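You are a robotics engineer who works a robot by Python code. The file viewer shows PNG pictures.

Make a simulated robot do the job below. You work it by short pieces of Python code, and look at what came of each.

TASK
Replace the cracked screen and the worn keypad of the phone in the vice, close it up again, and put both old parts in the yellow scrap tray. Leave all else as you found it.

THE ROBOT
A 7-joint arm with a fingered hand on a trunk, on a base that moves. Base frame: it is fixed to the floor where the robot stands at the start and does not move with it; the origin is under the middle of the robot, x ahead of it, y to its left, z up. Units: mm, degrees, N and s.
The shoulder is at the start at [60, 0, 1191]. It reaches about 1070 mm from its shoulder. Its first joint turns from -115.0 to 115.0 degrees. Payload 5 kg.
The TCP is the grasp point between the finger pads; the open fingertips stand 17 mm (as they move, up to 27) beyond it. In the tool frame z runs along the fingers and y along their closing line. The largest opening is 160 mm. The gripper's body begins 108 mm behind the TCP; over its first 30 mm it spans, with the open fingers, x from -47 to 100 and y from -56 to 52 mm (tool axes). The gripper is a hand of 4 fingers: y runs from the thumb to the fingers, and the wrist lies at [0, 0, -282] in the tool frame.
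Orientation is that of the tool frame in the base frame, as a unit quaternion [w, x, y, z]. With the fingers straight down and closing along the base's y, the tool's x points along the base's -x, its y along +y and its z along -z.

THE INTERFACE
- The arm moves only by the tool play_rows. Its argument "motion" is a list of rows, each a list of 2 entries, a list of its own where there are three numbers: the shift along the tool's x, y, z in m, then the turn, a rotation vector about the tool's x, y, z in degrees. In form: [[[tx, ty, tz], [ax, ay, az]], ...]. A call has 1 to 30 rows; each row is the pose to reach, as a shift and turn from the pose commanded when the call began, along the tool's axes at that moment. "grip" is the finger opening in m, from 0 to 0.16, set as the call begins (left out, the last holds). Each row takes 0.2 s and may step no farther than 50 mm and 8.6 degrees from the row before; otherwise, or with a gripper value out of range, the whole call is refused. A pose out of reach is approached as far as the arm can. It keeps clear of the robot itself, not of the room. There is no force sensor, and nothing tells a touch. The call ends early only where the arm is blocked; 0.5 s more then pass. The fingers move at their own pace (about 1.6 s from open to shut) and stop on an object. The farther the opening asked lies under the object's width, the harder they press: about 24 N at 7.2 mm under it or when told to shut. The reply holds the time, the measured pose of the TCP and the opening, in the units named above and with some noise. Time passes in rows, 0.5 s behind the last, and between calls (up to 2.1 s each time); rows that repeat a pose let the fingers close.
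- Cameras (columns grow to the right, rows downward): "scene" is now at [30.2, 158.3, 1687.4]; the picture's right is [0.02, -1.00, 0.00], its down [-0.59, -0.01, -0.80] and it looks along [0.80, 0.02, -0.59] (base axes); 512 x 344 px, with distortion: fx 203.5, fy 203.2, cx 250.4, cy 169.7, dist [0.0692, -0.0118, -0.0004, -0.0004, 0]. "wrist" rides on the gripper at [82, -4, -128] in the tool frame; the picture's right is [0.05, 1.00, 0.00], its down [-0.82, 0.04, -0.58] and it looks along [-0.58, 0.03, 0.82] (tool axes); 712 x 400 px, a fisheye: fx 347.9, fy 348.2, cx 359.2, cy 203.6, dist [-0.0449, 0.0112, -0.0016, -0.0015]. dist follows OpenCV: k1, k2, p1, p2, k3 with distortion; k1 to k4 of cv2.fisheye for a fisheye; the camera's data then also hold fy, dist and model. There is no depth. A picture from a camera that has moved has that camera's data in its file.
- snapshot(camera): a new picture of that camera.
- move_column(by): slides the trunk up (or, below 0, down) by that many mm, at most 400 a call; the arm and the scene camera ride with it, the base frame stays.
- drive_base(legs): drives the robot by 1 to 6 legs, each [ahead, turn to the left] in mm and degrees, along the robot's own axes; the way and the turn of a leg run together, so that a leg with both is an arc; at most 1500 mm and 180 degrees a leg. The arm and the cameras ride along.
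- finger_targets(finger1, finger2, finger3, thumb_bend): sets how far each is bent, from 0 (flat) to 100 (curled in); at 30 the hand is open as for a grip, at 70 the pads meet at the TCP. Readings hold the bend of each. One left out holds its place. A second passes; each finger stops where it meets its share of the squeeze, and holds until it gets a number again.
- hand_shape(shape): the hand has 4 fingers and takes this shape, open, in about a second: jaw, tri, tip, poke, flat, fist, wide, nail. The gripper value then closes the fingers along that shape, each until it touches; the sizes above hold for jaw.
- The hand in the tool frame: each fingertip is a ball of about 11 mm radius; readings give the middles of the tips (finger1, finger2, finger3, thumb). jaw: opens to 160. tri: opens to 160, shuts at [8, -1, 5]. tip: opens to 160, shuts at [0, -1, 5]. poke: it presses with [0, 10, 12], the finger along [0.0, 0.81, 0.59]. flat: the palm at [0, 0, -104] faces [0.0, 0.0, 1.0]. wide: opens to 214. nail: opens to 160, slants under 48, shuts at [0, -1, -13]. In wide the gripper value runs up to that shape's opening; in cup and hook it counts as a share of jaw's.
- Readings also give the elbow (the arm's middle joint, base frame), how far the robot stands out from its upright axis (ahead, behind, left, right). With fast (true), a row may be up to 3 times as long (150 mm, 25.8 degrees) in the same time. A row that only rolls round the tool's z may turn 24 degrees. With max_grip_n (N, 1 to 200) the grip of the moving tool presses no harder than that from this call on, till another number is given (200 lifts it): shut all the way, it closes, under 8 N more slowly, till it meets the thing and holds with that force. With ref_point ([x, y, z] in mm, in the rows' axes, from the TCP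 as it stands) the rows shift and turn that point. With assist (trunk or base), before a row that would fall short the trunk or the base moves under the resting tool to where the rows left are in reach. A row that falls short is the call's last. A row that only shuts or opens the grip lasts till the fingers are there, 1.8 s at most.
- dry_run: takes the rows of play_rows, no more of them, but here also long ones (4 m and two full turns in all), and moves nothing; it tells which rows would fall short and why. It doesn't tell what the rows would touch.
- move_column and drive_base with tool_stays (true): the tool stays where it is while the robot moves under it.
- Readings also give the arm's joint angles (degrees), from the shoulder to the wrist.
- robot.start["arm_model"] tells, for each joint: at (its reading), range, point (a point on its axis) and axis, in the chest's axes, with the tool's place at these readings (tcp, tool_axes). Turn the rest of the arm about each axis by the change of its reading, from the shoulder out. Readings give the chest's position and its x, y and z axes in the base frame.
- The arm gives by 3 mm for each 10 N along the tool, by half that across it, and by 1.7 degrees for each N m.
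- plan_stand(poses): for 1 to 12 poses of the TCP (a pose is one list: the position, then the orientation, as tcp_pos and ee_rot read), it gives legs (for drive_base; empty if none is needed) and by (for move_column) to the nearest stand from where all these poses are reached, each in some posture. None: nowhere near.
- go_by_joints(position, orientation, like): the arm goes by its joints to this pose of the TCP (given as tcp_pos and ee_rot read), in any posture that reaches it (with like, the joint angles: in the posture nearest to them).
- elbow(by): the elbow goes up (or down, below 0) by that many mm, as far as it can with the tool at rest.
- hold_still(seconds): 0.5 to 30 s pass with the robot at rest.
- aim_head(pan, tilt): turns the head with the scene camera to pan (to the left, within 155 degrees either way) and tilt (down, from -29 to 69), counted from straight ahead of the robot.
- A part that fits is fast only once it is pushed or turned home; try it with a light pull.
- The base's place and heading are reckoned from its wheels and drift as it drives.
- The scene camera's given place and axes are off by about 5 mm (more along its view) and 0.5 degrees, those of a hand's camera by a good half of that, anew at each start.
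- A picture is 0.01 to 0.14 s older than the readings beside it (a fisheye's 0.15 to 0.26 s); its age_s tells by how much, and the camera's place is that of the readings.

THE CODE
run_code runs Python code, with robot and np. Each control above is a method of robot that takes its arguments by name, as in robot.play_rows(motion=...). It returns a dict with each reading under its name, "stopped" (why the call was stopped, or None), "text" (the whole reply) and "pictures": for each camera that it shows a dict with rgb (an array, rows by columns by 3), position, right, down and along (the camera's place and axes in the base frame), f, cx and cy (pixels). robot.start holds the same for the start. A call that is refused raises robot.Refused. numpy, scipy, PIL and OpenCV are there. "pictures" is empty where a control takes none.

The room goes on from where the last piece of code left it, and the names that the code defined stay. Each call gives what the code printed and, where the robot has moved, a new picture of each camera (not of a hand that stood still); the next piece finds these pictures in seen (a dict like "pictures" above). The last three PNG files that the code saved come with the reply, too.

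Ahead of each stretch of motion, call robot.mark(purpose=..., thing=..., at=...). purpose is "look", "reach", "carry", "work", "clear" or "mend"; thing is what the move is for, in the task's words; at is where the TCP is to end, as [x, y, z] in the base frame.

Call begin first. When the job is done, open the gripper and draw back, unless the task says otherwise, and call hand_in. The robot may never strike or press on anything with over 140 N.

Request:
begin()

```text
The code runs in /workdir/runs/start0.
t: 0.0
tcp_pos: [491.6, -237.4, 957.7]
ee_rot: [-0.001, 0.0, 1.0, 0.0]
finger_gap: 159.9
shape: jaw
bend: [30.0, 30.0, 30.0, 30.0]
fingertips: [[29.9, 90.0, 7.1], [0.4, 89.8, 7.4], [-30.2, 89.9, 6.8], [0.3, -92.6, 3.4]]
joint angles: [37.6, 27.4, 10.4, 113.5, -19.5, 46.2, -124.7]
elbow: [233.0, -124.7, 1515.5]
trunk travel left (down, up): [-800.0, 190.0]
robot x, y, heading: [5.1, -0.4, -0.1]
stands out: [556.0, 302.0, 345.0, 345.0]
chest position: [0.5, -1.1, 1190.0]
chest axes: [[1.0, 0.0, 0.0], [0.0, 1.0, 0.0], [0.0, 0.0, 1.0]]
head pan, tilt: [1.1, 36.4]
at 0 s; pictures: scene, wrist
```

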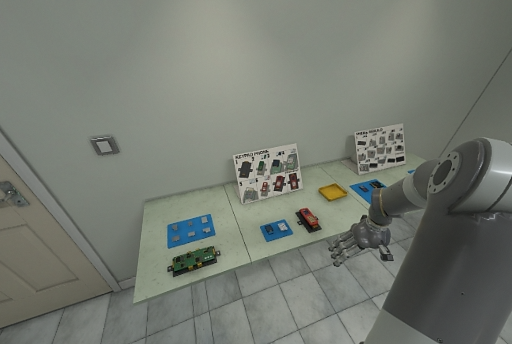

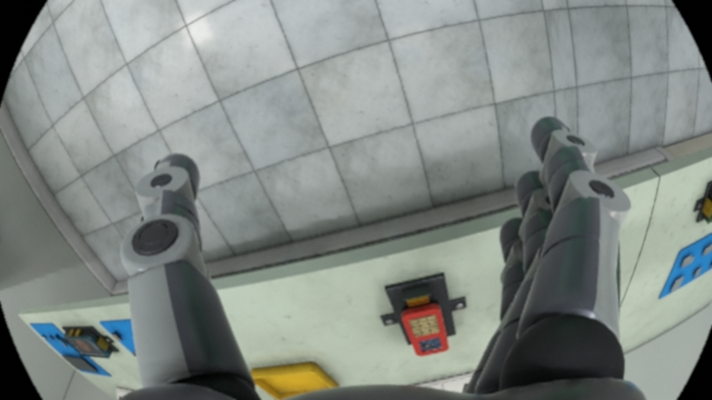

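```python
import numpy as np, cv2, os, json
from PIL import Image
s=robot.start
for k,v in s.items():
    if k not in('pictures',): print(k, ':', v)
for k,p in s['pictures'].items():
    print(k,{a:(b if a!='rgb' else b.shape) for a,b in p.items()})
def up(img,box,sc,name):
    x0,y0,x1,y1=box
    im=cv2.resize(img[y0:y1,x0:x1],None,fx=sc,fy=sc,interpolation=cv2.INTER_CUBIC)
    Image.fromarray(im).save(name)
up(s['pictures']['scene']['rgb'],(220,120,420,260),6,'a.png')
up(s['pictures']['wrist']['rgb'],(340,240,520,400),6,'b.png')
print(os.listdir('.'))
```

```text
stopped : None
text : t: 0.0
tcp_pos: [491.6, -237.4, 957.7]
ee_rot: [-0.001, 0.0, 1.0, 0.0]
finger_gap: 159.9
shape: jaw
bend: [30.0, 30.0, 30.0, 30.0]
fingertips: [[29.9, 90.0, 7.1], [0.4, 89.8, 7.4], [-30.2, 89.9, 6.8], [0.3, -92.6, 3.4]]
joint angles: [37.6, 27.4, 10.4, 113.5, -19.5, 46.2, -124.7]
elbow: [233.0, -124.7, 1515.5]
trunk travel left (down, up): [-800.0, 190.0]
robot x, y, heading: [5.1, -0.4, -0.1]
stands out: [556.0, 302.0, 345.0, 345.0]
chest position: [0.5, -1.1, 1190.0]
chest axes: [[1.0, 0.0, 0.0], [0.0, 1.0, 0.0], [0.0, 0.0, 1.0]]
head pan, tilt: [1.1, 36.4]
t : 0.0
tcp_pos : [491.6, -237.4, 957.7]
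ee_rot : [-0.001, 0.0, 1.0, 0.0]
finger_gap : 159.9
shape : jaw
bend : [30.0, 30.0, 30.0, 30.0]
fingertips : [[29.9, 90.0, 7.1], [0.4, 89.8, 7.4], [-30.2, 89.9, 6.8], [0.3, -92.6, 3.4]]
joint angles : [37.6, 27.4, 10.4, 113.5, -19.5, 46.2, -124.7]
elbow : [233.0, -124.7, 1515.5]
trunk travel left (down, up) : [-800.0, 190.0]
robot x, y, heading : [5.1, -0.4, -0.1]
stands out : [556.0, 302.0, 345.0, 345.0]
chest position : [0.5, -1.1, 1190.0]
chest axes : [[1.0, 0.0, 0.0], [0.0, 1.0, 0.0], [0.0, 0.0, 1.0]]
head pan, tilt : [1.1, 36.4]
arm_model : {'at': [37.6, 27.38, 10.37, 113.48, -19.5, 46.24, -124.7], 'range': [[-112.0, 112.0], [-18.0, 155.0], [-147.0, 147.0], [2.0, 147.0], [-164.0, 164.0], [-164.0, 164.0], [-172.0, 172.0]], 'point': [[59.9, 0.0, -99.9], [59.9, 0.0, 0.1], [102.2, -32.5, 103.1], [232.6, -123.9, 325.7], [332.7, -171.2, 254.1], [490.5, -237.1, 48.6], [490.5, -237.1, -21.4]], 'axis': [[0.0, 0.0, -1.0], [0.6101, 0.7923, 0.0], [0.3644, -0.2806, 0.888], [0.4735, 0.8769, 0.0828], [0.5903, -0.2462, -0.7687], [0.4929, 0.712, -0.5002], [0.0001, -0.0001, -1.0]], 'slides': [False, False, False, False, False, False, False], 'tcp': [490.5, -237.1, -233.1], 'tool_axes': [[-1.0, -0.0001, -0.0001], [-0.0001, 1.0, -0.0001], [0.0001, -0.0001, -1.0]]}
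scene {'position': array([  30.2,  158.3, 1687.4]), 'right': array([ 0.02  , -0.9998,  0.    ]), 'down': array([-0.5936, -0.0119, -0.8046]), 'along': array([ 0.8045,  0.0161, -0.5938]), 'f': 203.5, 'cx': 250.4, 'cy': 169.7, 'fy': 203.2, 'dist': array([ 0.0692, -0.0118, -0.0004, -0.0004,  0.    ]), 'model': 'radial', 'age_s': 0.041, 'rgb': (344, 512, 3)}
wrist {'position': array([ 408.5, -242.3, 1084.6]), 'right': array([-0.0516,  0.9987,  0.0017]), 'down': array([0.8168, 0.0412, 0.5755]), 'along': array([ 0.5747,  0.0311, -0.8178]), 'f': 347.9, 'cx': 359.2, 'cy': 203.6, 'fy': 348.2, 'dist': array([-0.0449,  0.0112, -0.0016, -0.0015]), 'model': 'fisheye', 'age_s': 0.207, 'rgb': (400, 712, 3)}
['now.json', '.link', '.new', 'a.png', '.mark', '.shown', 'printed.txt', 'pics', 'b.png']
at 0 s; pictures: a.png, b.png
```

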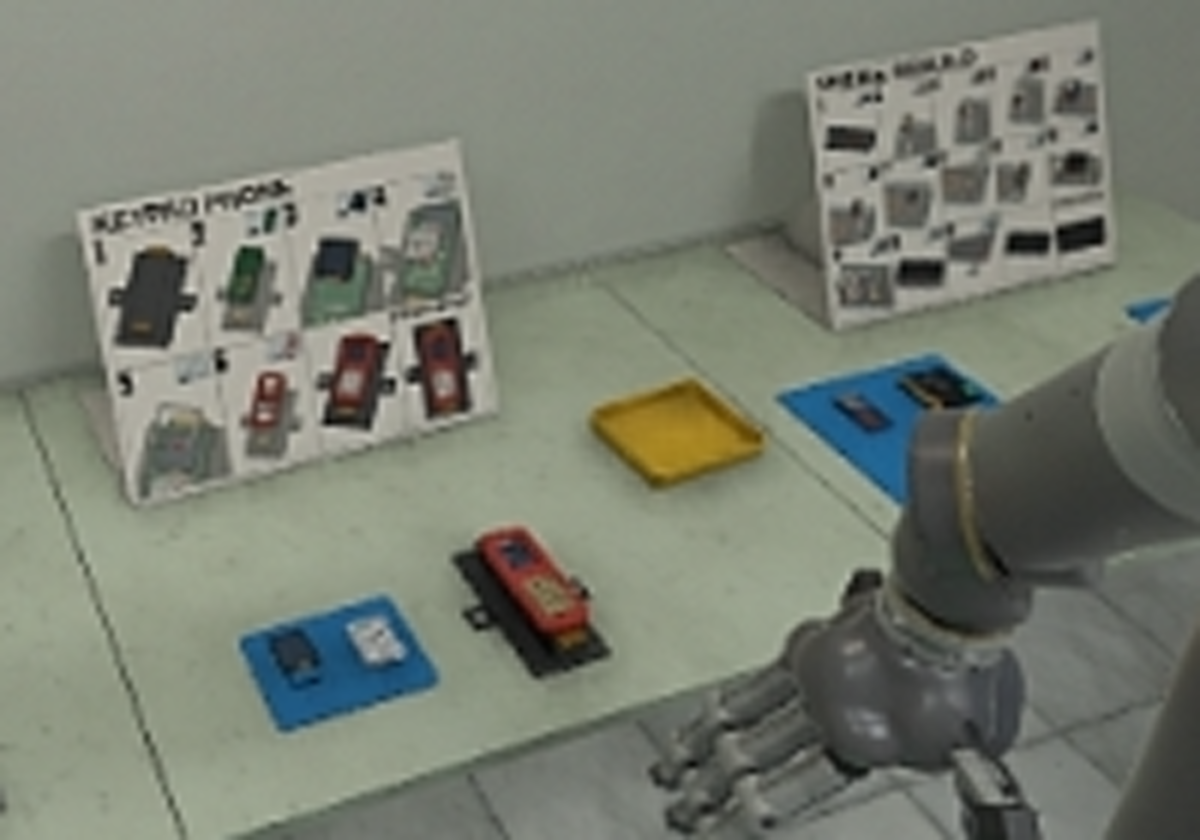

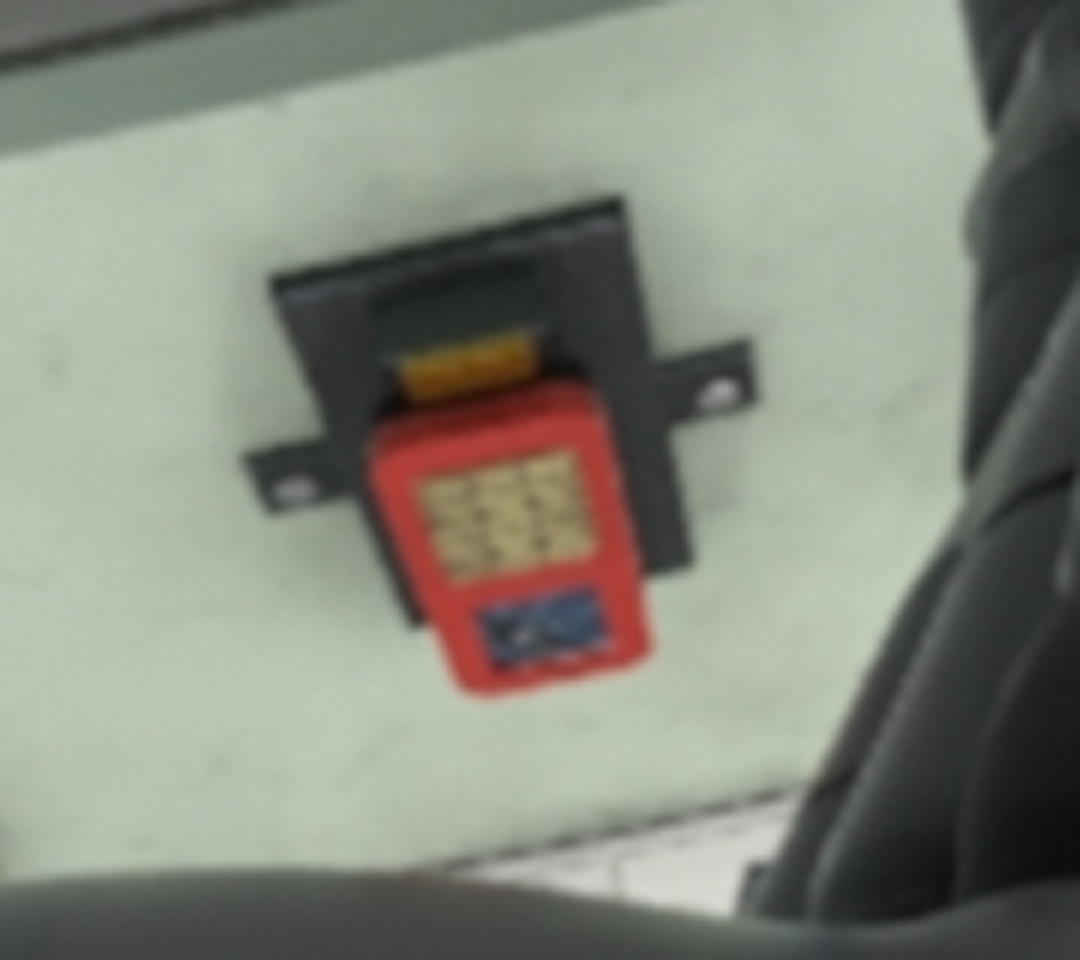

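```python
from scipy.spatial.transform import Rotation as Rot
def Kmat(p): return np.array([[p['f'],0,p['cx']],[0,p.get('fy',p['f']),p['cy']],[0,0,1.]])
def Rc(p): return np.stack([p['right'],p['down'],p['along']],1)
def ray(p,uv):
    uv=np.array(uv,float).reshape(-1,1,2)
    if p['model']=='fisheye':
        n=cv2.fisheye.undistortPoints(uv,Kmat(p),np.array(p['dist'],float))
    else:
        n=cv2.undistortPoints(uv,Kmat(p),np.array(p['dist'],float))
    n=n.reshape(-1,2); d=np.c_[n,np.ones(len(n))]@Rc(p).T
    d/=np.linalg.norm(d,axis=1)[:,None]
    return d if len(d)>1 else d[0]
def proj(p,X):
    X=np.array(X,float).reshape(-1,3); c=(X-p['position'])@Rc(p)
    if p['model']=='fisheye':
        r=np.hypot(c[:,0],c[:,1]); th=np.arctan2(r,c[:,2]); k=p['dist']
        td=th*(1+k[0]*th**2+k[1]*th**4+k[2]*th**6+k[3]*th**8)
        s_=td/np.maximum(r,1e-9)
        uv=np.c_[p['f']*c[:,0]*s_+p['cx'],p['fy']*c[:,1]*s_+p['cy']]
    else:
        x=c[:,0]/c[:,2];y=c[:,1]/c[:,2];r2=x*x+y*y;k=p['dist']
        f=1+k[0]*r2+k[1]*r2**2+k[4]*r2**3
        xd=x*f+2*k[2]*x*y+k[3]*(r2+2*x*x); yd=y*f+k[2]*(r2+2*y*y)+2*k[3]*x*y
        uv=np.c_[p['f']*xd+p['cx'],p['fy']*yd+p['cy']]
    return uv if len(uv)>1 else uv[0]
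def onz(p,uv,z):
    d=np.atleast_2d(ray(p,uv)); X=p['position']+d*((z-p['position'][2])/d[:,2])[:,None]
    return X if len(X)>1 else X[0]
def tri(obs):
    A=np.zeros((3,3));b=np.zeros(3)
    for p,uv in obs:
        d=ray(p,uv);M=np.eye(3)-np.outer(d,d);A+=M;b+=M@p['position']
    X=np.linalg.solve(A,b)
    return X,[np.round(proj(p,X)-uv,1) for p,uv in obs]
np.set_printoptions(precision=1,suppress=True)
S0=s['pictures']['scene'];W0=s['pictures']['wrist']
def fr(x,y,x0,y0,sc): return (x0+(x+.5)/sc-.5,y0+(y+.5)/sc-.5)
sa=lambda x,y:fr(x,y,220,120,6); wb=lambda x,y:fr(x,y,340,240,6)
for n,a,b in [('vice near left',(537,677),(622,205)),('vice near right',(610,653),(273,282)),('vice far left',(452,556),(692,567)),('screw left',(479,618),(718,392)),('keypad',(550,596),(507,517)),('screen',(515,555),(546,630)),('orange',(571,640),(468,367))]:
    print(n,tri([(S0,sa(*a)),(W0,wb(*b))]))
```

```text
vice near left (array([ 691.1, -128.2,  811.1]), [array([ 0.2, -0.7]), array([ 1. , -2.9])])
vice near right (array([ 714.4, -194.7,  813. ]), [array([ 0.1, -0.4]), array([ 0.8, -1.6])])
vice far left (array([823.3, -78.5, 810.7]), [array([ 0.3, -0.5]), array([ 1., -2.])])
screw left (array([753. , -91.2, 809.6]), [array([ 0.2, -0.7]), array([ 1.1, -2.6])])
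keypad (array([ 746.1, -145.6,  847.7]), [array([ 0.2, -0.5]), array([ 1.1, -2. ])])
screen (array([ 795.1, -126.3,  844.8]), [array([ 0.3, -0.5]), array([ 1.3, -2.1])])
orange (array([ 711.8, -157.9,  834.6]), [array([ 0.3, -0.7]), array([ 1.4, -3. ])])
at 0 s; pictures: none, as the robot has not moved
```

```python
def ortho(p,c,ang,w,h,z,ppm,name=None,grid=None):
    # up in picture = direction ang ; right = ang-90
    a=np.radians(ang);u=np.array([np.cos(a),np.sin(a),0]);r=np.array([np.sin(a),-np.cos(a),0])
    W,H=int(w*ppm),int(h*ppm)
    xs=(np.arange(W)-W/2+.5)/ppm; ys=(H/2-.5-np.arange(H))/ppm
    XX,YY=np.meshgrid(xs,ys)
    P=np.array([c[0],c[1],z])+XX[...,None]*r+YY[...,None]*u
    uv=proj(p,P.reshape(-1,3)).reshape(H,W,2).astype(np.float32)
    im=cv2.remap(p['rgb'],uv[...,0],uv[...,1],cv2.INTER_CUBIC)
    if grid:
        im=im.copy()
        for g in np.arange(-(w/2//grid)*grid,w/2,grid):
            x=int(W/2+g*ppm);cv2.line(im,(x,0),(x,8),(255,255,0),1);cv2.putText(im,'%d'%g,(x-8,20),0,.35,(255,255,0),1)
        for g in np.arange(-(h/2//grid)*grid,h/2,grid):
            y=int(H/2-g*ppm);cv2.line(im,(0,y),(8,y),(255,255,0),1);cv2.putText(im,'%d'%g,(10,y+4),0,.35,(255,255,0),1)
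    if name: Image.fromarray(im).save(name)
    return im
ortho(S0,(770,-135),19,1200,800,805,1,'a.png',100)
print(onz(S0,[(134,303),(260,259.5),(330,236)],805))
print(onz(W0,[(215,278),(350,257),(480,232)],805))
```

```text
[[ 366.9  604.9  805. ]
 [ 540.3  124.9  805. ]
 [ 673.7 -227.6  805. ]]
[[ 730.6 -410.2  805. ]
 [ 678.  -238.1  805. ]
 [ 636.4  -97.   805. ]]
at 0 s; pictures: a.png
```

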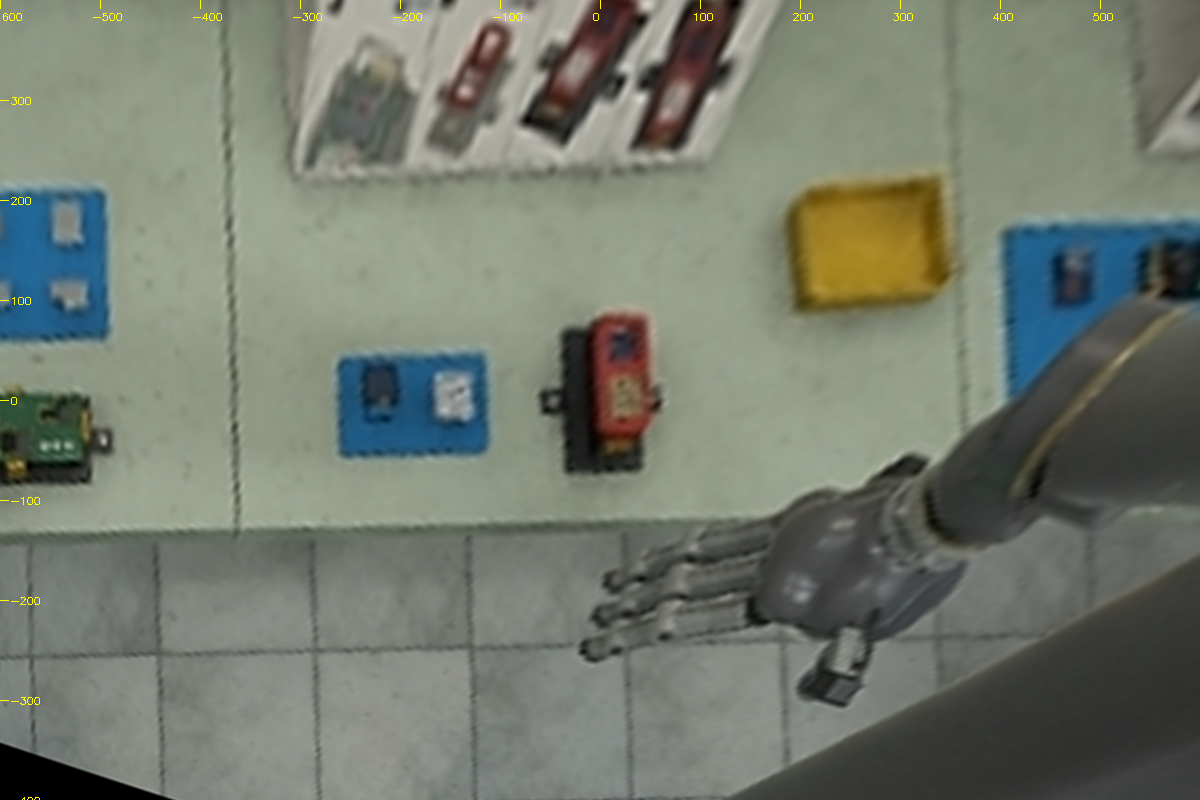

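```python
TH=np.radians(20.0)
U=np.array([np.cos(TH),np.sin(TH),0]);L=np.array([-np.sin(TH),np.cos(TH),0])
def qwxyz(R): q=Rot.from_matrix(R).as_quat(); return [q[3],q[0],q[1],q[2]]
def Rq(q): return Rot.from_quat([q[1],q[2],q[3],q[0]]).as_matrix()
R0=np.stack([-U,L,[0,0,-1]],1)
print(robot.plan_stand(poses=[[770,-135,840]+qwxyz(R0),[705,40,815]+qwxyz(R0),[1000,-327,840]+qwxyz(R0)])['text'])
robot.mark(purpose='look',thing='floor on the way to the vice',at=[492,-237,958])
r=robot.aim_head(pan=-65,tilt=55)
print(r['text'])
```

```text
legs: [[0.0, -11.3], [382.4, 0.0], [0.0, 11.3]]
by: 0.0
t: 1.8
tcp_pos: [491.7, -237.4, 957.7]
ee_rot: [-0.001, 0.0, 1.0, 0.0]
finger_gap: 159.9
shape: jaw
bend: [30.0, 30.0, 30.0, 30.0]
fingertips: [[29.9, 90.0, 7.1], [0.4, 89.8, 7.4], [-30.2, 89.9, 6.8], [0.3, -92.6, 3.4]]
joint angles: [37.6, 27.4, 10.4, 113.5, -19.5, 46.2, -124.7]
elbow: [233.0, -124.7, 1515.5]
trunk travel left (down, up): [-800.0, 190.0]
robot x, y, heading: [5.1, -0.4, -0.1]
stands out: [556.0, 302.0, 345.0, 345.0]
chest position: [0.5, -1.2, 1190.0]
chest axes: [[1.0, 0.0, -0.0001], [0.0, 1.0, 0.0], [0.0001, 0.0, 1.0]]
head pan, tilt: [-64.9, 55.1]
at 2 s; pictures: scene, wrist
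```

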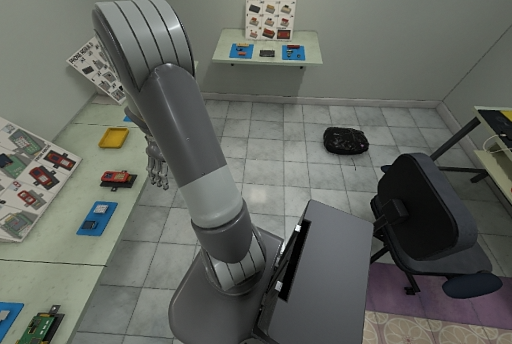

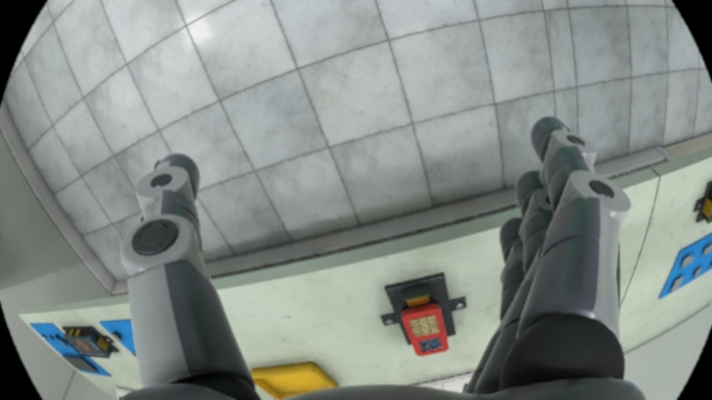

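```python
S1=seen['scene']
print({a:b for a,b in S1.items() if a!='rgb'})
ortho(S1,(0,-500),0,2400,2400,0,0.4,'a.png',200)
print(onz(S1,[(376,200),(385,245),(410,275),(500,290),(440,275)],480))
print(onz(S1,[(375,200),(405,155),(470,240),(420,260)],850))
print(onz(S1,[(168,315),(185,265),(175,335)],300),onz(S1,[(168,315),(185,265),(175,335)],1000))
up(S1['rgb'],(0,100,170,260),6,'b.png')
```

```text
{'position': array([ -28.5,   89.4, 1660.4]), 'right': array([-0.9, -0.4,  0. ]), 'down': array([-0.3,  0.7, -0.6]), 'along': array([ 0.2, -0.5, -0.8]), 'f': 203.5, 'cx': 250.4, 'cy': 169.7, 'fy': 203.2, 'dist': array([ 0.1, -0. , -0. , -0. ,  0. ]), 'model': 'radial', 'age_s': 0.038}
[[ -490.8  -780.3   480. ]
 [ -560.5  -513.    480. ]
 [ -679.   -411.6   480. ]
 [-1046.5  -527.4   480. ]
 [ -807.5  -476.7   480. ]]
[[-342.1 -505.9  850. ]
 [-442.7 -826.6  850. ]
 [-665.2 -479.8  850. ]
 [-505.6 -322.7  850. ]]
[[370.3 267.1 300. ]
 [433.5  35.2 300. ]
 [286.  316.2 300. ]] [[ 165.1  175.7 1000. ]
 [ 195.8   63.1 1000. ]
 [ 124.2  199.5 1000. ]]
at 2 s; pictures: a.png, b.png
```

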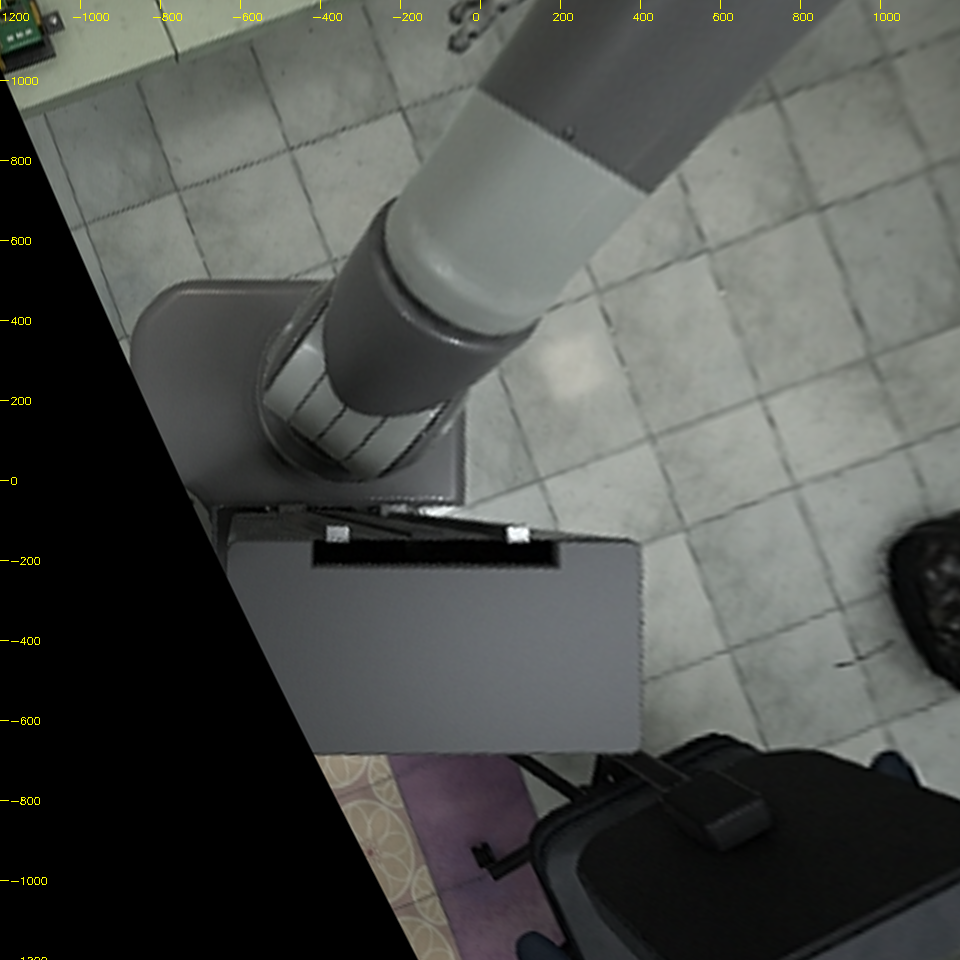

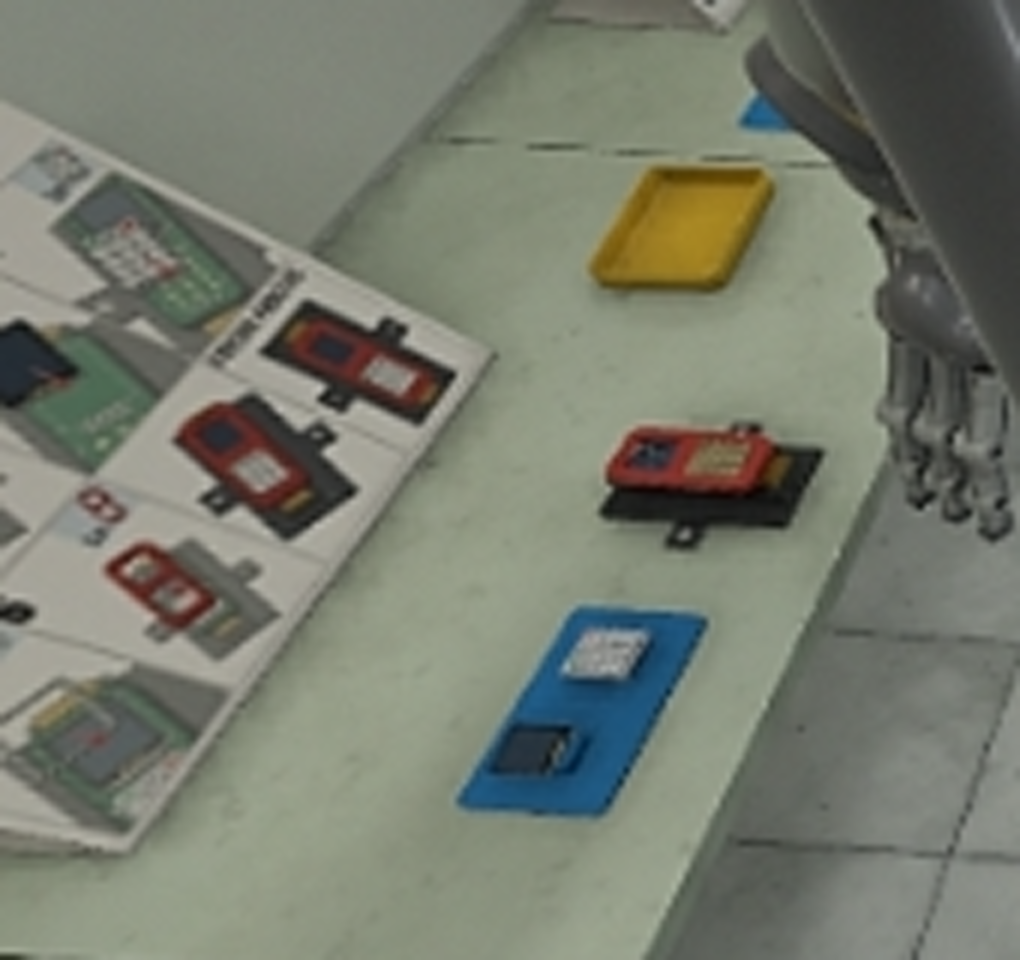

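```python
robot.mark(purpose='reach',thing='phone in the vice',at=[840,-372,958])
r=robot.drive_base(legs=[[0,-47.3],[431,0],[0,67.4]])
print(r['text'])
r=robot.aim_head(pan=-12,tilt=50)
print(r['text'])
```

```text
t: 9.5
tcp_pos: [828.0, -359.0, 957.9]
ee_rot: [0.0, -0.188, 0.982, -0.001]
finger_gap: 159.9
shape: jaw
bend: [30.0, 30.0, 30.0, 30.0]
fingertips: [[29.4, 90.0, 6.3], [0.4, 89.8, 6.1], [-30.4, 90.0, 6.7], [0.3, -92.6, 3.4]]
joint angles: [37.6, 27.4, 10.3, 113.4, -19.6, 46.2, -124.7]
elbow: [545.8, -348.0, 1516.7]
trunk travel left (down, up): [-800.0, 190.0]
robot x, y, heading: [285.6, -319.9, 21.9]
stands out: [556.0, 302.0, 345.0, 346.0]
chest position: [284.4, -319.4, 1191.4]
chest axes: [[0.9294, 0.369, 0.0], [-0.369, 0.9294, 0.0003], [0.0001, -0.0002, 1.0]]
head pan, tilt: [-64.9, 55.1]
t: 11.1
tcp_pos: [828.0, -359.2, 957.9]
ee_rot: [0.0, -0.187, 0.982, -0.001]
finger_gap: 159.9
shape: jaw
bend: [30.0, 30.0, 30.0, 30.0]
fingertips: [[29.4, 90.0, 6.3], [0.4, 89.8, 6.1], [-30.4, 90.0, 6.7], [0.3, -92.6, 3.4]]
joint angles: [37.6, 27.4, 10.4, 113.4, -19.5, 46.2, -124.7]
elbow: [545.8, -348.0, 1516.7]
trunk travel left (down, up): [-800.0, 190.0]
robot x, y, heading: [285.6, -319.9, 21.8]
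stands out: [556.0, 302.0, 345.0, 346.0]
chest position: [284.4, -319.2, 1191.4]
chest axes: [[0.9299, 0.3679, -0.0001], [-0.3679, 0.9299, 0.0], [0.0001, 0.0, 1.0]]
head pan, tilt: [-12.0, 49.9]
at 11 s; pictures: scene, wrist
```

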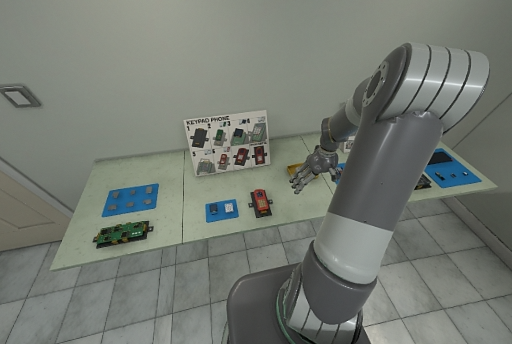

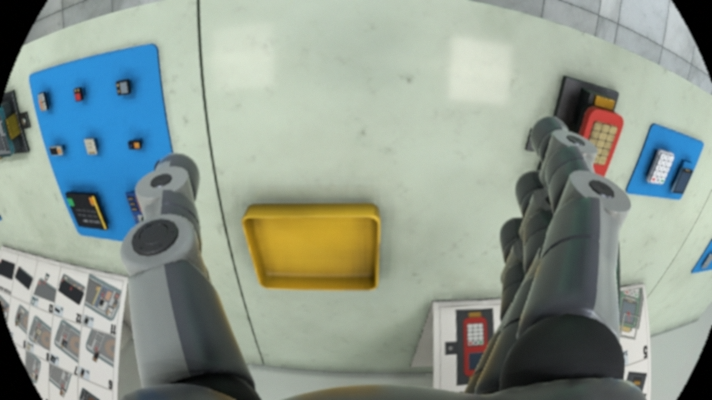

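```python
S2=seen['scene'];W2=seen['wrist']
up(S2['rgb'],(170,100,320,230),8,'a.png')
up(W2['rgb'],(520,60,712,220),6,'b.png')
up(W2['rgb'],(400,270,680,400),4,'c.png')
print({a:b for a,b in S2.items() if a!='rgb'});print({a:b for a,b in W2.items() if a!='rgb'})
```

```text
{'position': array([ 250. , -182.5, 1667.3]), 'right': array([ 0.2, -1. ,  0. ]), 'down': array([-0.8, -0.1, -0.6]), 'along': array([ 0.6,  0.1, -0.8]), 'f': 203.5, 'cx': 250.4, 'cy': 169.7, 'fy': 203.2, 'dist': array([ 0.1, -0. , -0. , -0. ,  0. ]), 'model': 'radial', 'age_s': 0.038}
{'position': array([ 753.4, -393.3, 1085.2]), 'right': array([-0.4,  0.9,  0. ]), 'down': array([0.7, 0.3, 0.6]), 'along': array([ 0.5,  0.2, -0.8]), 'f': 347.9, 'cx': 359.2, 'cy': 203.6, 'fy': 348.2, 'dist': array([-0.,  0., -0., -0.]), 'model': 'fisheye', 'age_s': 0.204}
at 11 s; pictures: a.png, b.png, c.png
```

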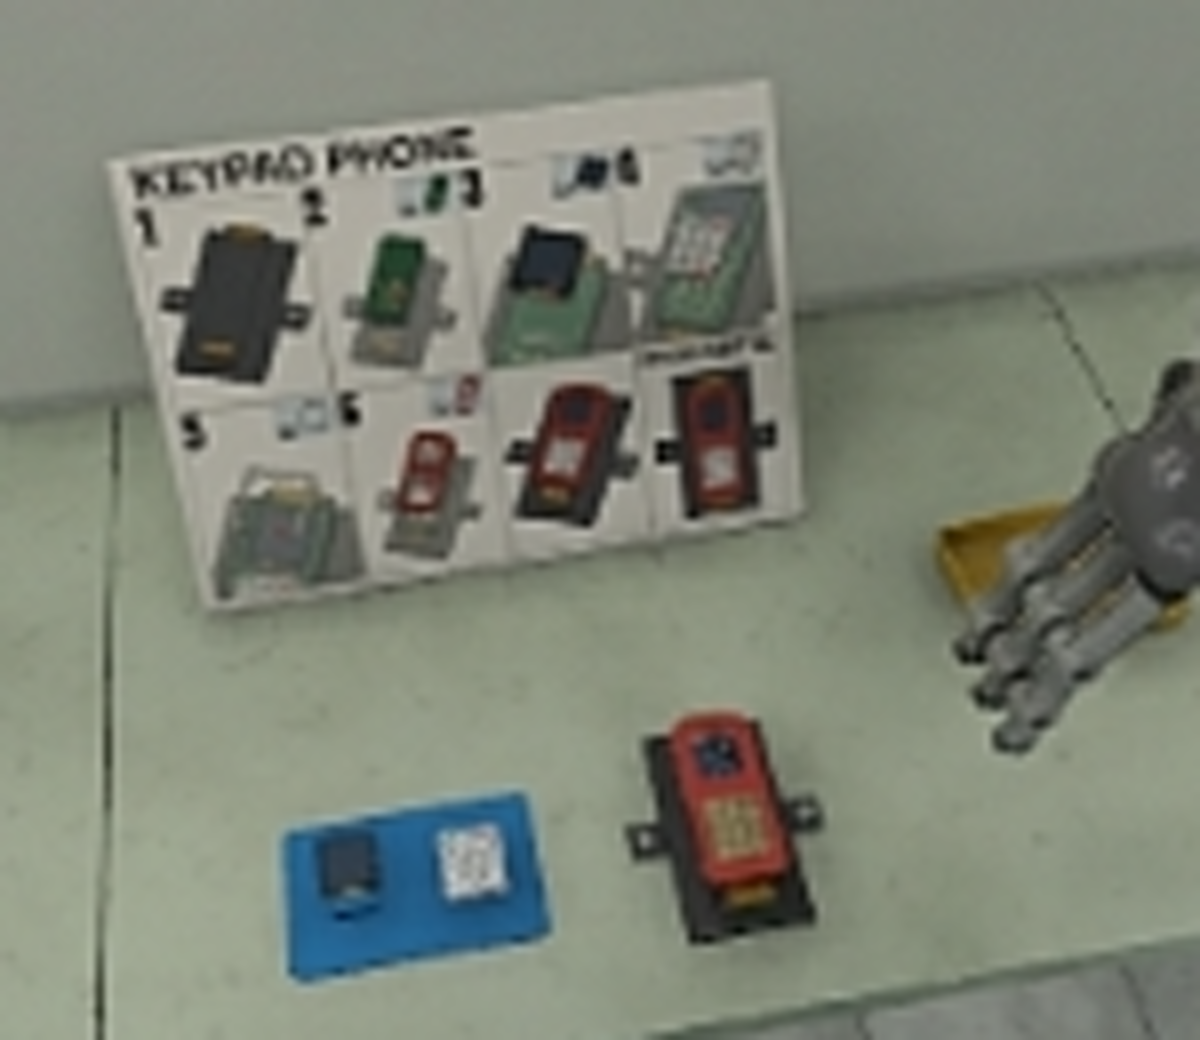

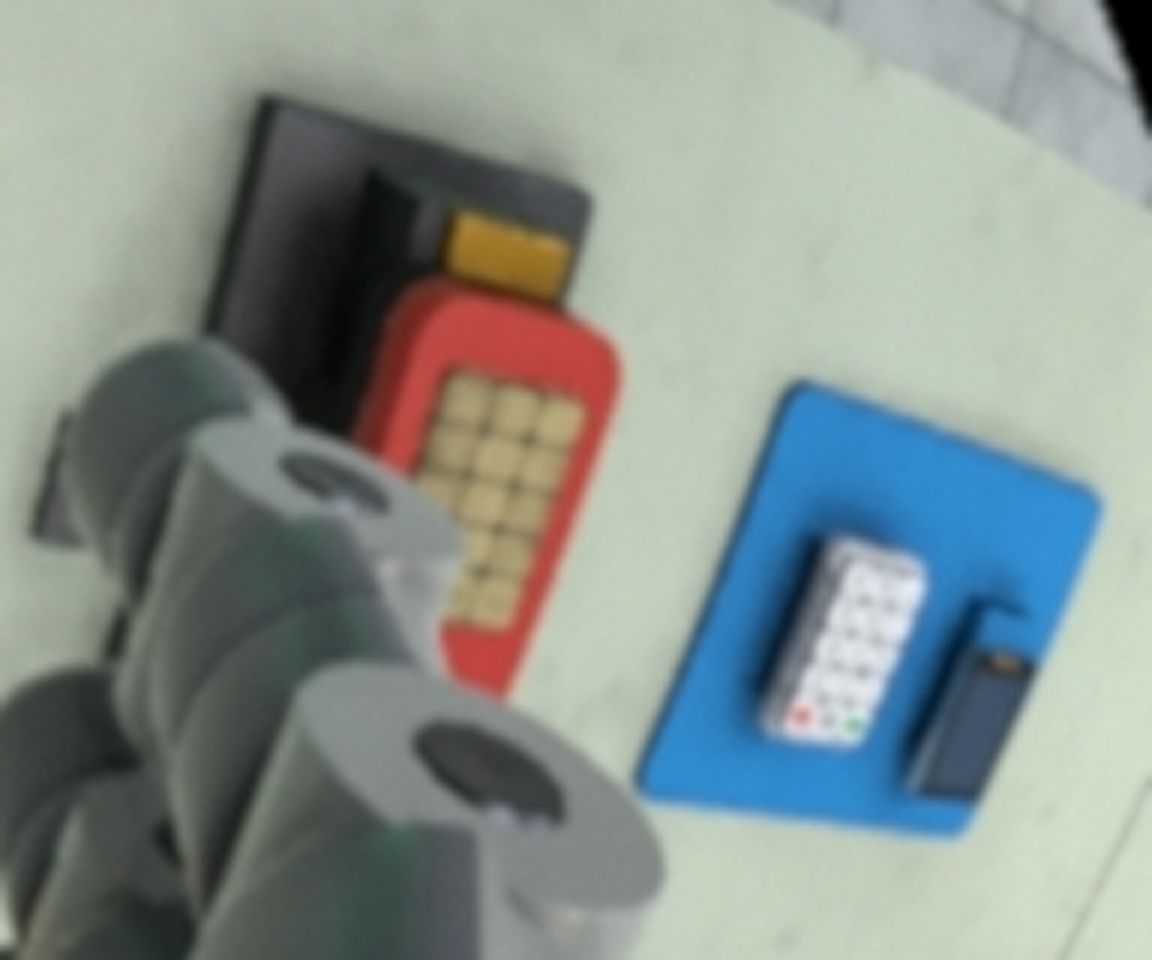

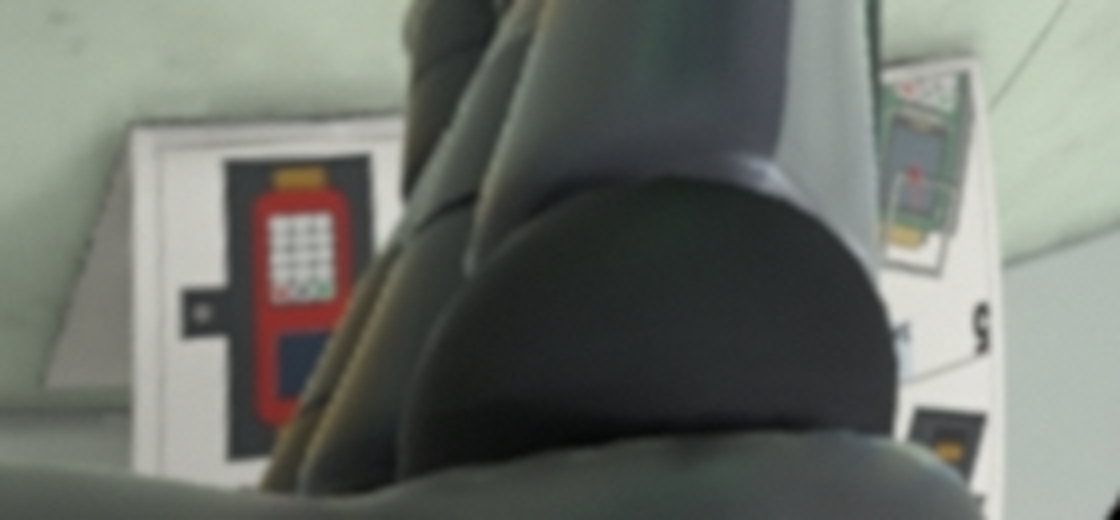

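```python
sa=lambda x,y:fr(x,y,170,100,8); wb=lambda x,y:fr(x,y,520,60,6); wc=lambda x,y:fr(x,y,400,270,4)
for n,a,b in [('vice nr',sa(815,920),wb(265,98)),('vice nl',sa(692,942),wb(592,195)),('mat nr',sa(552,935),wb(797,375)),('mat nl',sa(294,983),wb(1108,492)),('mat fr',sa(527,790),wb(635,795)),('mat fl',sa(283,830),wb(958,840)),
  ('newkey',sa(472,860),wb(858,645)),('newscreen',sa(348,860),wb(978,730)),('orange',sa(750,893),wb(510,255)),('board br',sa(805,515),wc(132,125)),('board bl',sa(208,608),wc(975,58))]:
    print(n,tri([(S2,a),(W2,b)]))
print(onz(W2,[(247,206),(379,205),(378,289),(261,289)],828))
for z in (1000,1030,1060): print(onz(S2,[sa(108,160),sa(772,80)],z))
```

```text
vice nr (array([ 719.9, -200.6,  799.9]), [array([-0.6, -1.1]), array([-1.5, -5.9])])
vice nl (array([ 692.3, -132. ,  803.8]), [array([-0.6, -1.2]), array([-1.1, -5.6])])
mat nr (array([684.3, -51.5, 800.8]), [array([-0.4, -1.1]), array([-0.5, -4.4])])
mat nl (array([631.3,  86.8, 800.5]), [array([-0.3, -1. ]), array([-0.2, -3.3])])
mat fr (array([776.2, -17.6, 803.2]), [array([-0.2, -0.8]), array([ 0.1, -3.4])])
mat fl (array([725.8, 123.3, 800.2]), [array([-0.1, -0.8]), array([ 0.1, -2.6])])
newkey (array([716.1,   2. , 815.5]), [array([-0.2, -0.9]), array([-0.1, -3.4])])
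newscreen (array([704.9,  74.5, 813.2]), [array([-0.2, -0.8]), array([-0. , -2.7])])
orange (array([ 715.6, -162.2,  827.3]), [array([-0.5, -1. ]), array([-1. , -5.3])])
board br (array([1024.2, -165.9,  811.6]), [array([ 0.1, -0.5]), array([ 0.9, -2.2])])
board bl (array([878.4, 222.5, 806.4]), [array([ 0. , -0.6]), array([ 0.3, -1.7])])
[[ 965.4 -413.1  828. ]
 [ 912.7 -300.6  828. ]
 [1017.2 -249.3  828. ]
 [1077.8 -371.4  828. ]]
[[1088.7  322.5 1000. ]
 [1257.3 -102.8 1000. ]]
[[1051.   299.8 1030. ]
 [1212.  -106.4 1030. ]]
[[1013.3  277.1 1060. ]
 [1166.7 -110.  1060. ]]
at 11 s; pictures: none, as the robot has not moved
```

```python
TH=np.radians(20.5)
U=np.array([np.cos(TH),np.sin(TH),0]);L=np.array([-np.sin(TH),np.cos(TH),0]);Z=np.array([0,0,1.])
B=np.stack([U,L,Z],1)   # bench frame (a,l,z) -> base
def P(a,l,z): return B@np.array([a,l,z],float)
def toB(X): return np.array(X)@B
def RT(yaw=0,pitch=0,roll=0):
    # yaw about z from bench heading; pitch>0: fingers lean forward; roll about bench a axis
    R=np.stack([-U,L,-Z],1)
    R=Rot.from_rotvec(U*np.radians(roll)).as_matrix()@Rot.from_rotvec(-L*np.radians(pitch)).as_matrix()@R
    return Rot.from_rotvec(Z*np.radians(yaw)).as_matrix()@R
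cmd={'p':np.array(r['tcp_pos'],float),'R':Rq(r['ee_rot'])}
last={'r':r}
def mkrows(wps,vmax=42,wmax=7.0,ease=True,blend=0,n=None):
    ps=[cmd['p']]+[np.array(w[0],float) for w in wps]; Rs=[cmd['R']]+[w[1] for w in wps]
    cost=[max(np.linalg.norm(ps[i+1]-ps[i])/vmax,np.degrees(Rot.from_matrix(Rs[i].T@Rs[i+1]).magnitude())/wmax,1e-6) for i in range(len(wps))]
    cs=np.r_[0,np.cumsum(cost)];T=cs[-1]
    def at(s_):
        s_=min(max(s_,0),T);i=min(np.searchsorted(cs,s_,side='right')-1,len(wps)-1);f=(s_-cs[i])/cost[i]
        return ps[i]+(ps[i+1]-ps[i])*f, Rs[i]@Rot.from_rotvec(Rot.from_matrix(Rs[i].T@Rs[i+1]).as_rotvec()*f).as_matrix()
    if n is None: n=max(1,int(np.ceil(T+(1.5 if ease and T>1.5 else 0))))
    w=np.ones(n)
    if ease and n>=4: w[0]=.5;w[-1]=.3;w[-2]=.7
    elif ease and n==3: w[-1]=.6
    ss=np.cumsum(w)/w.sum()*T
    out=[]
    for s_ in ss:
        p_,R_=at(s_)
        if blend:
            b=min(blend,s_,T-s_)
            if b>0: p_=np.mean([at(s_+k)[0] for k in np.linspace(-b,b,9)],0)
        out.append((p_,R_))
    return out
def torows(poses):
    return [[list(map(float,cmd['R'].T@(p_-cmd['p'])/1000)),list(map(float,np.degrees(Rot.from_matrix(cmd['R'].T@R_).as_rotvec())))] for p_,R_ in poses]
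def status(r):
    p_=np.array(r['tcp_pos']);R_=Rq(r['ee_rot'])
    print('t',r['t'],'stopped',r['stopped'],'tcp(bench)',toB(p_),'err',toB(p_-cmd['p']),'rot err',np.round(toB(np.degrees(Rot.from_matrix(R_@cmd['R'].T).as_rotvec())),2),'gap',r['finger_gap'],r['shape'],'bend',r['bend'])
    print('   tips',r['fingertips'],'joints',r['joint angles'],'chest',r['chest position'])
def play(poses,**kw):
    for i in range(0,len(poses),30):
        ch=poses[i:i+30]
        r=robot.play_rows(motion=torows(ch),**kw)
        cmd['p'],cmd['R']=ch[-1][0].copy(),ch[-1][1].copy();last['r']=r
        status(r)
        if r['stopped']: print(r['text']);break
    return r
def go(wps,vmax=42,wmax=7.0,ease=True,blend=0,n=None,**kw): return play(mkrows(wps,vmax,wmax,ease,blend,n),**kw)
def dry(wps,**k): print(robot.dry_run(motion=torows(mkrows(wps,**k)[:30]))['text'])
def mark(pur,thing,p_): robot.mark(purpose=pur,thing=thing,at=[float(x) for x in p_])
print(toB(cmd['p']))
wp=[(P(810,-345,1025),RT(0,40))]
dry(wp)
mark('look','instruction board of the phone',wp[-1][0])
r=go(wp)
print(r['pictures'].keys())
```

```text
[ 649.8 -626.4  957.9]
every row is in reach
fingertips at the last pose, as now bent (base frame): [[830.0, 38.0, 1001.0], [852.0, 46.0, 1021.0], [873.0, 54.0, 1040.0], [915.0, -125.0, 1022.0]]
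t 13.8 stopped None tcp(bench) [ 810.2 -345.6 1024.8] err [ 0.2 -0.6 -0.2] rot err [-0.1  0.2 -0.1] gap 159.9 jaw bend [30.0, 30.0, 30.0, 30.0]
   tips [[29.4, 90.0, 6.3], [0.4, 89.8, 6.1], [-30.4, 90.0, 6.7], [0.3, -92.6, 3.4]] joints [-21.8, 19.8, -17.4, 126.7, -1.7, -6.0, -76.7] chest [284.3, -319.3, 1191.4]
dict_keys([])
at 14 s; pictures: scene, wrist
```

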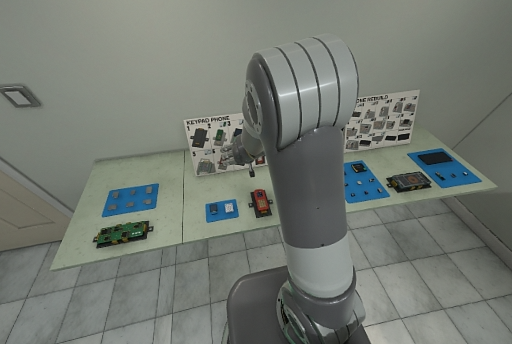

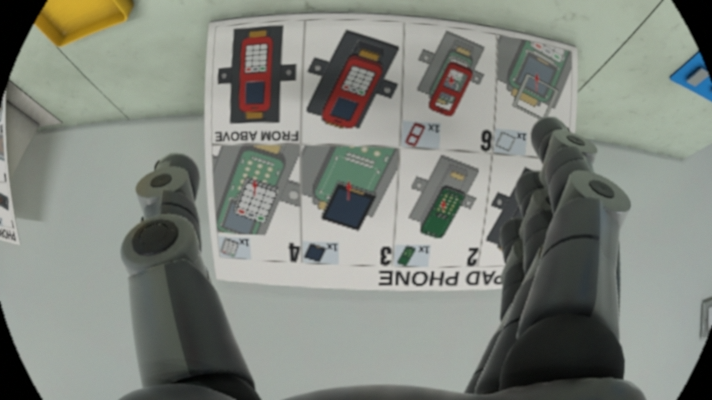

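```python
def snap(cam='wrist',n=6):
    ims=[];ps=[]
    for i in range(n):
        p=robot.snapshot(camera=cam)['pictures'][cam];ims.append(p['rgb'].astype(np.float32));ps.append(p)
    q=dict(ps[-1]);q['f32']=np.mean(ims,0);q['rgb']=np.clip(q['f32']+.5,0,255).astype(np.uint8)
    for k in('position','right','down','along'): q[k]=np.mean([p[k] for p in ps],0)
    Rm=Rot.from_matrix(Rc(q)).as_matrix();q['right'],q['down'],q['along']=Rm.T
    q['cmd']=(cmd['p'].copy(),cmd['R'].copy())
    return q
def sharp(im,s=1.2,k=1.2):
    im=im.astype(np.float32);return np.clip(im+k*(im-cv2.GaussianBlur(im,(0,0),s)),0,255)
def crop(p,box,sc,name,flip=True,k=1.0,gam=1.0):
    x0,y0,x1,y1=box;im=sharp(p.get('f32',p['rgb']),1.2,k)[y0:y1,x0:x1]
    im=cv2.resize(im,None,fx=sc,fy=sc,interpolation=cv2.INTER_LANCZOS4)
    im=255*(np.clip(im,0,255)/255)**gam
    if flip: im=im[::-1,::-1]
    Image.fromarray(im.astype(np.uint8)).save(name)
W3=snap(n=8)
print(robot.snapshot(camera='wrist')['text'][:200])
crop(W3,(205,135,405,270),7,'a.png')
crop(W3,(395,15,590,160),7,'b.png')
crop(W3,(205,15,405,150),7,'c.png')
```

```text
taken
at 14 s; pictures: a.png, b.png, c.png
```

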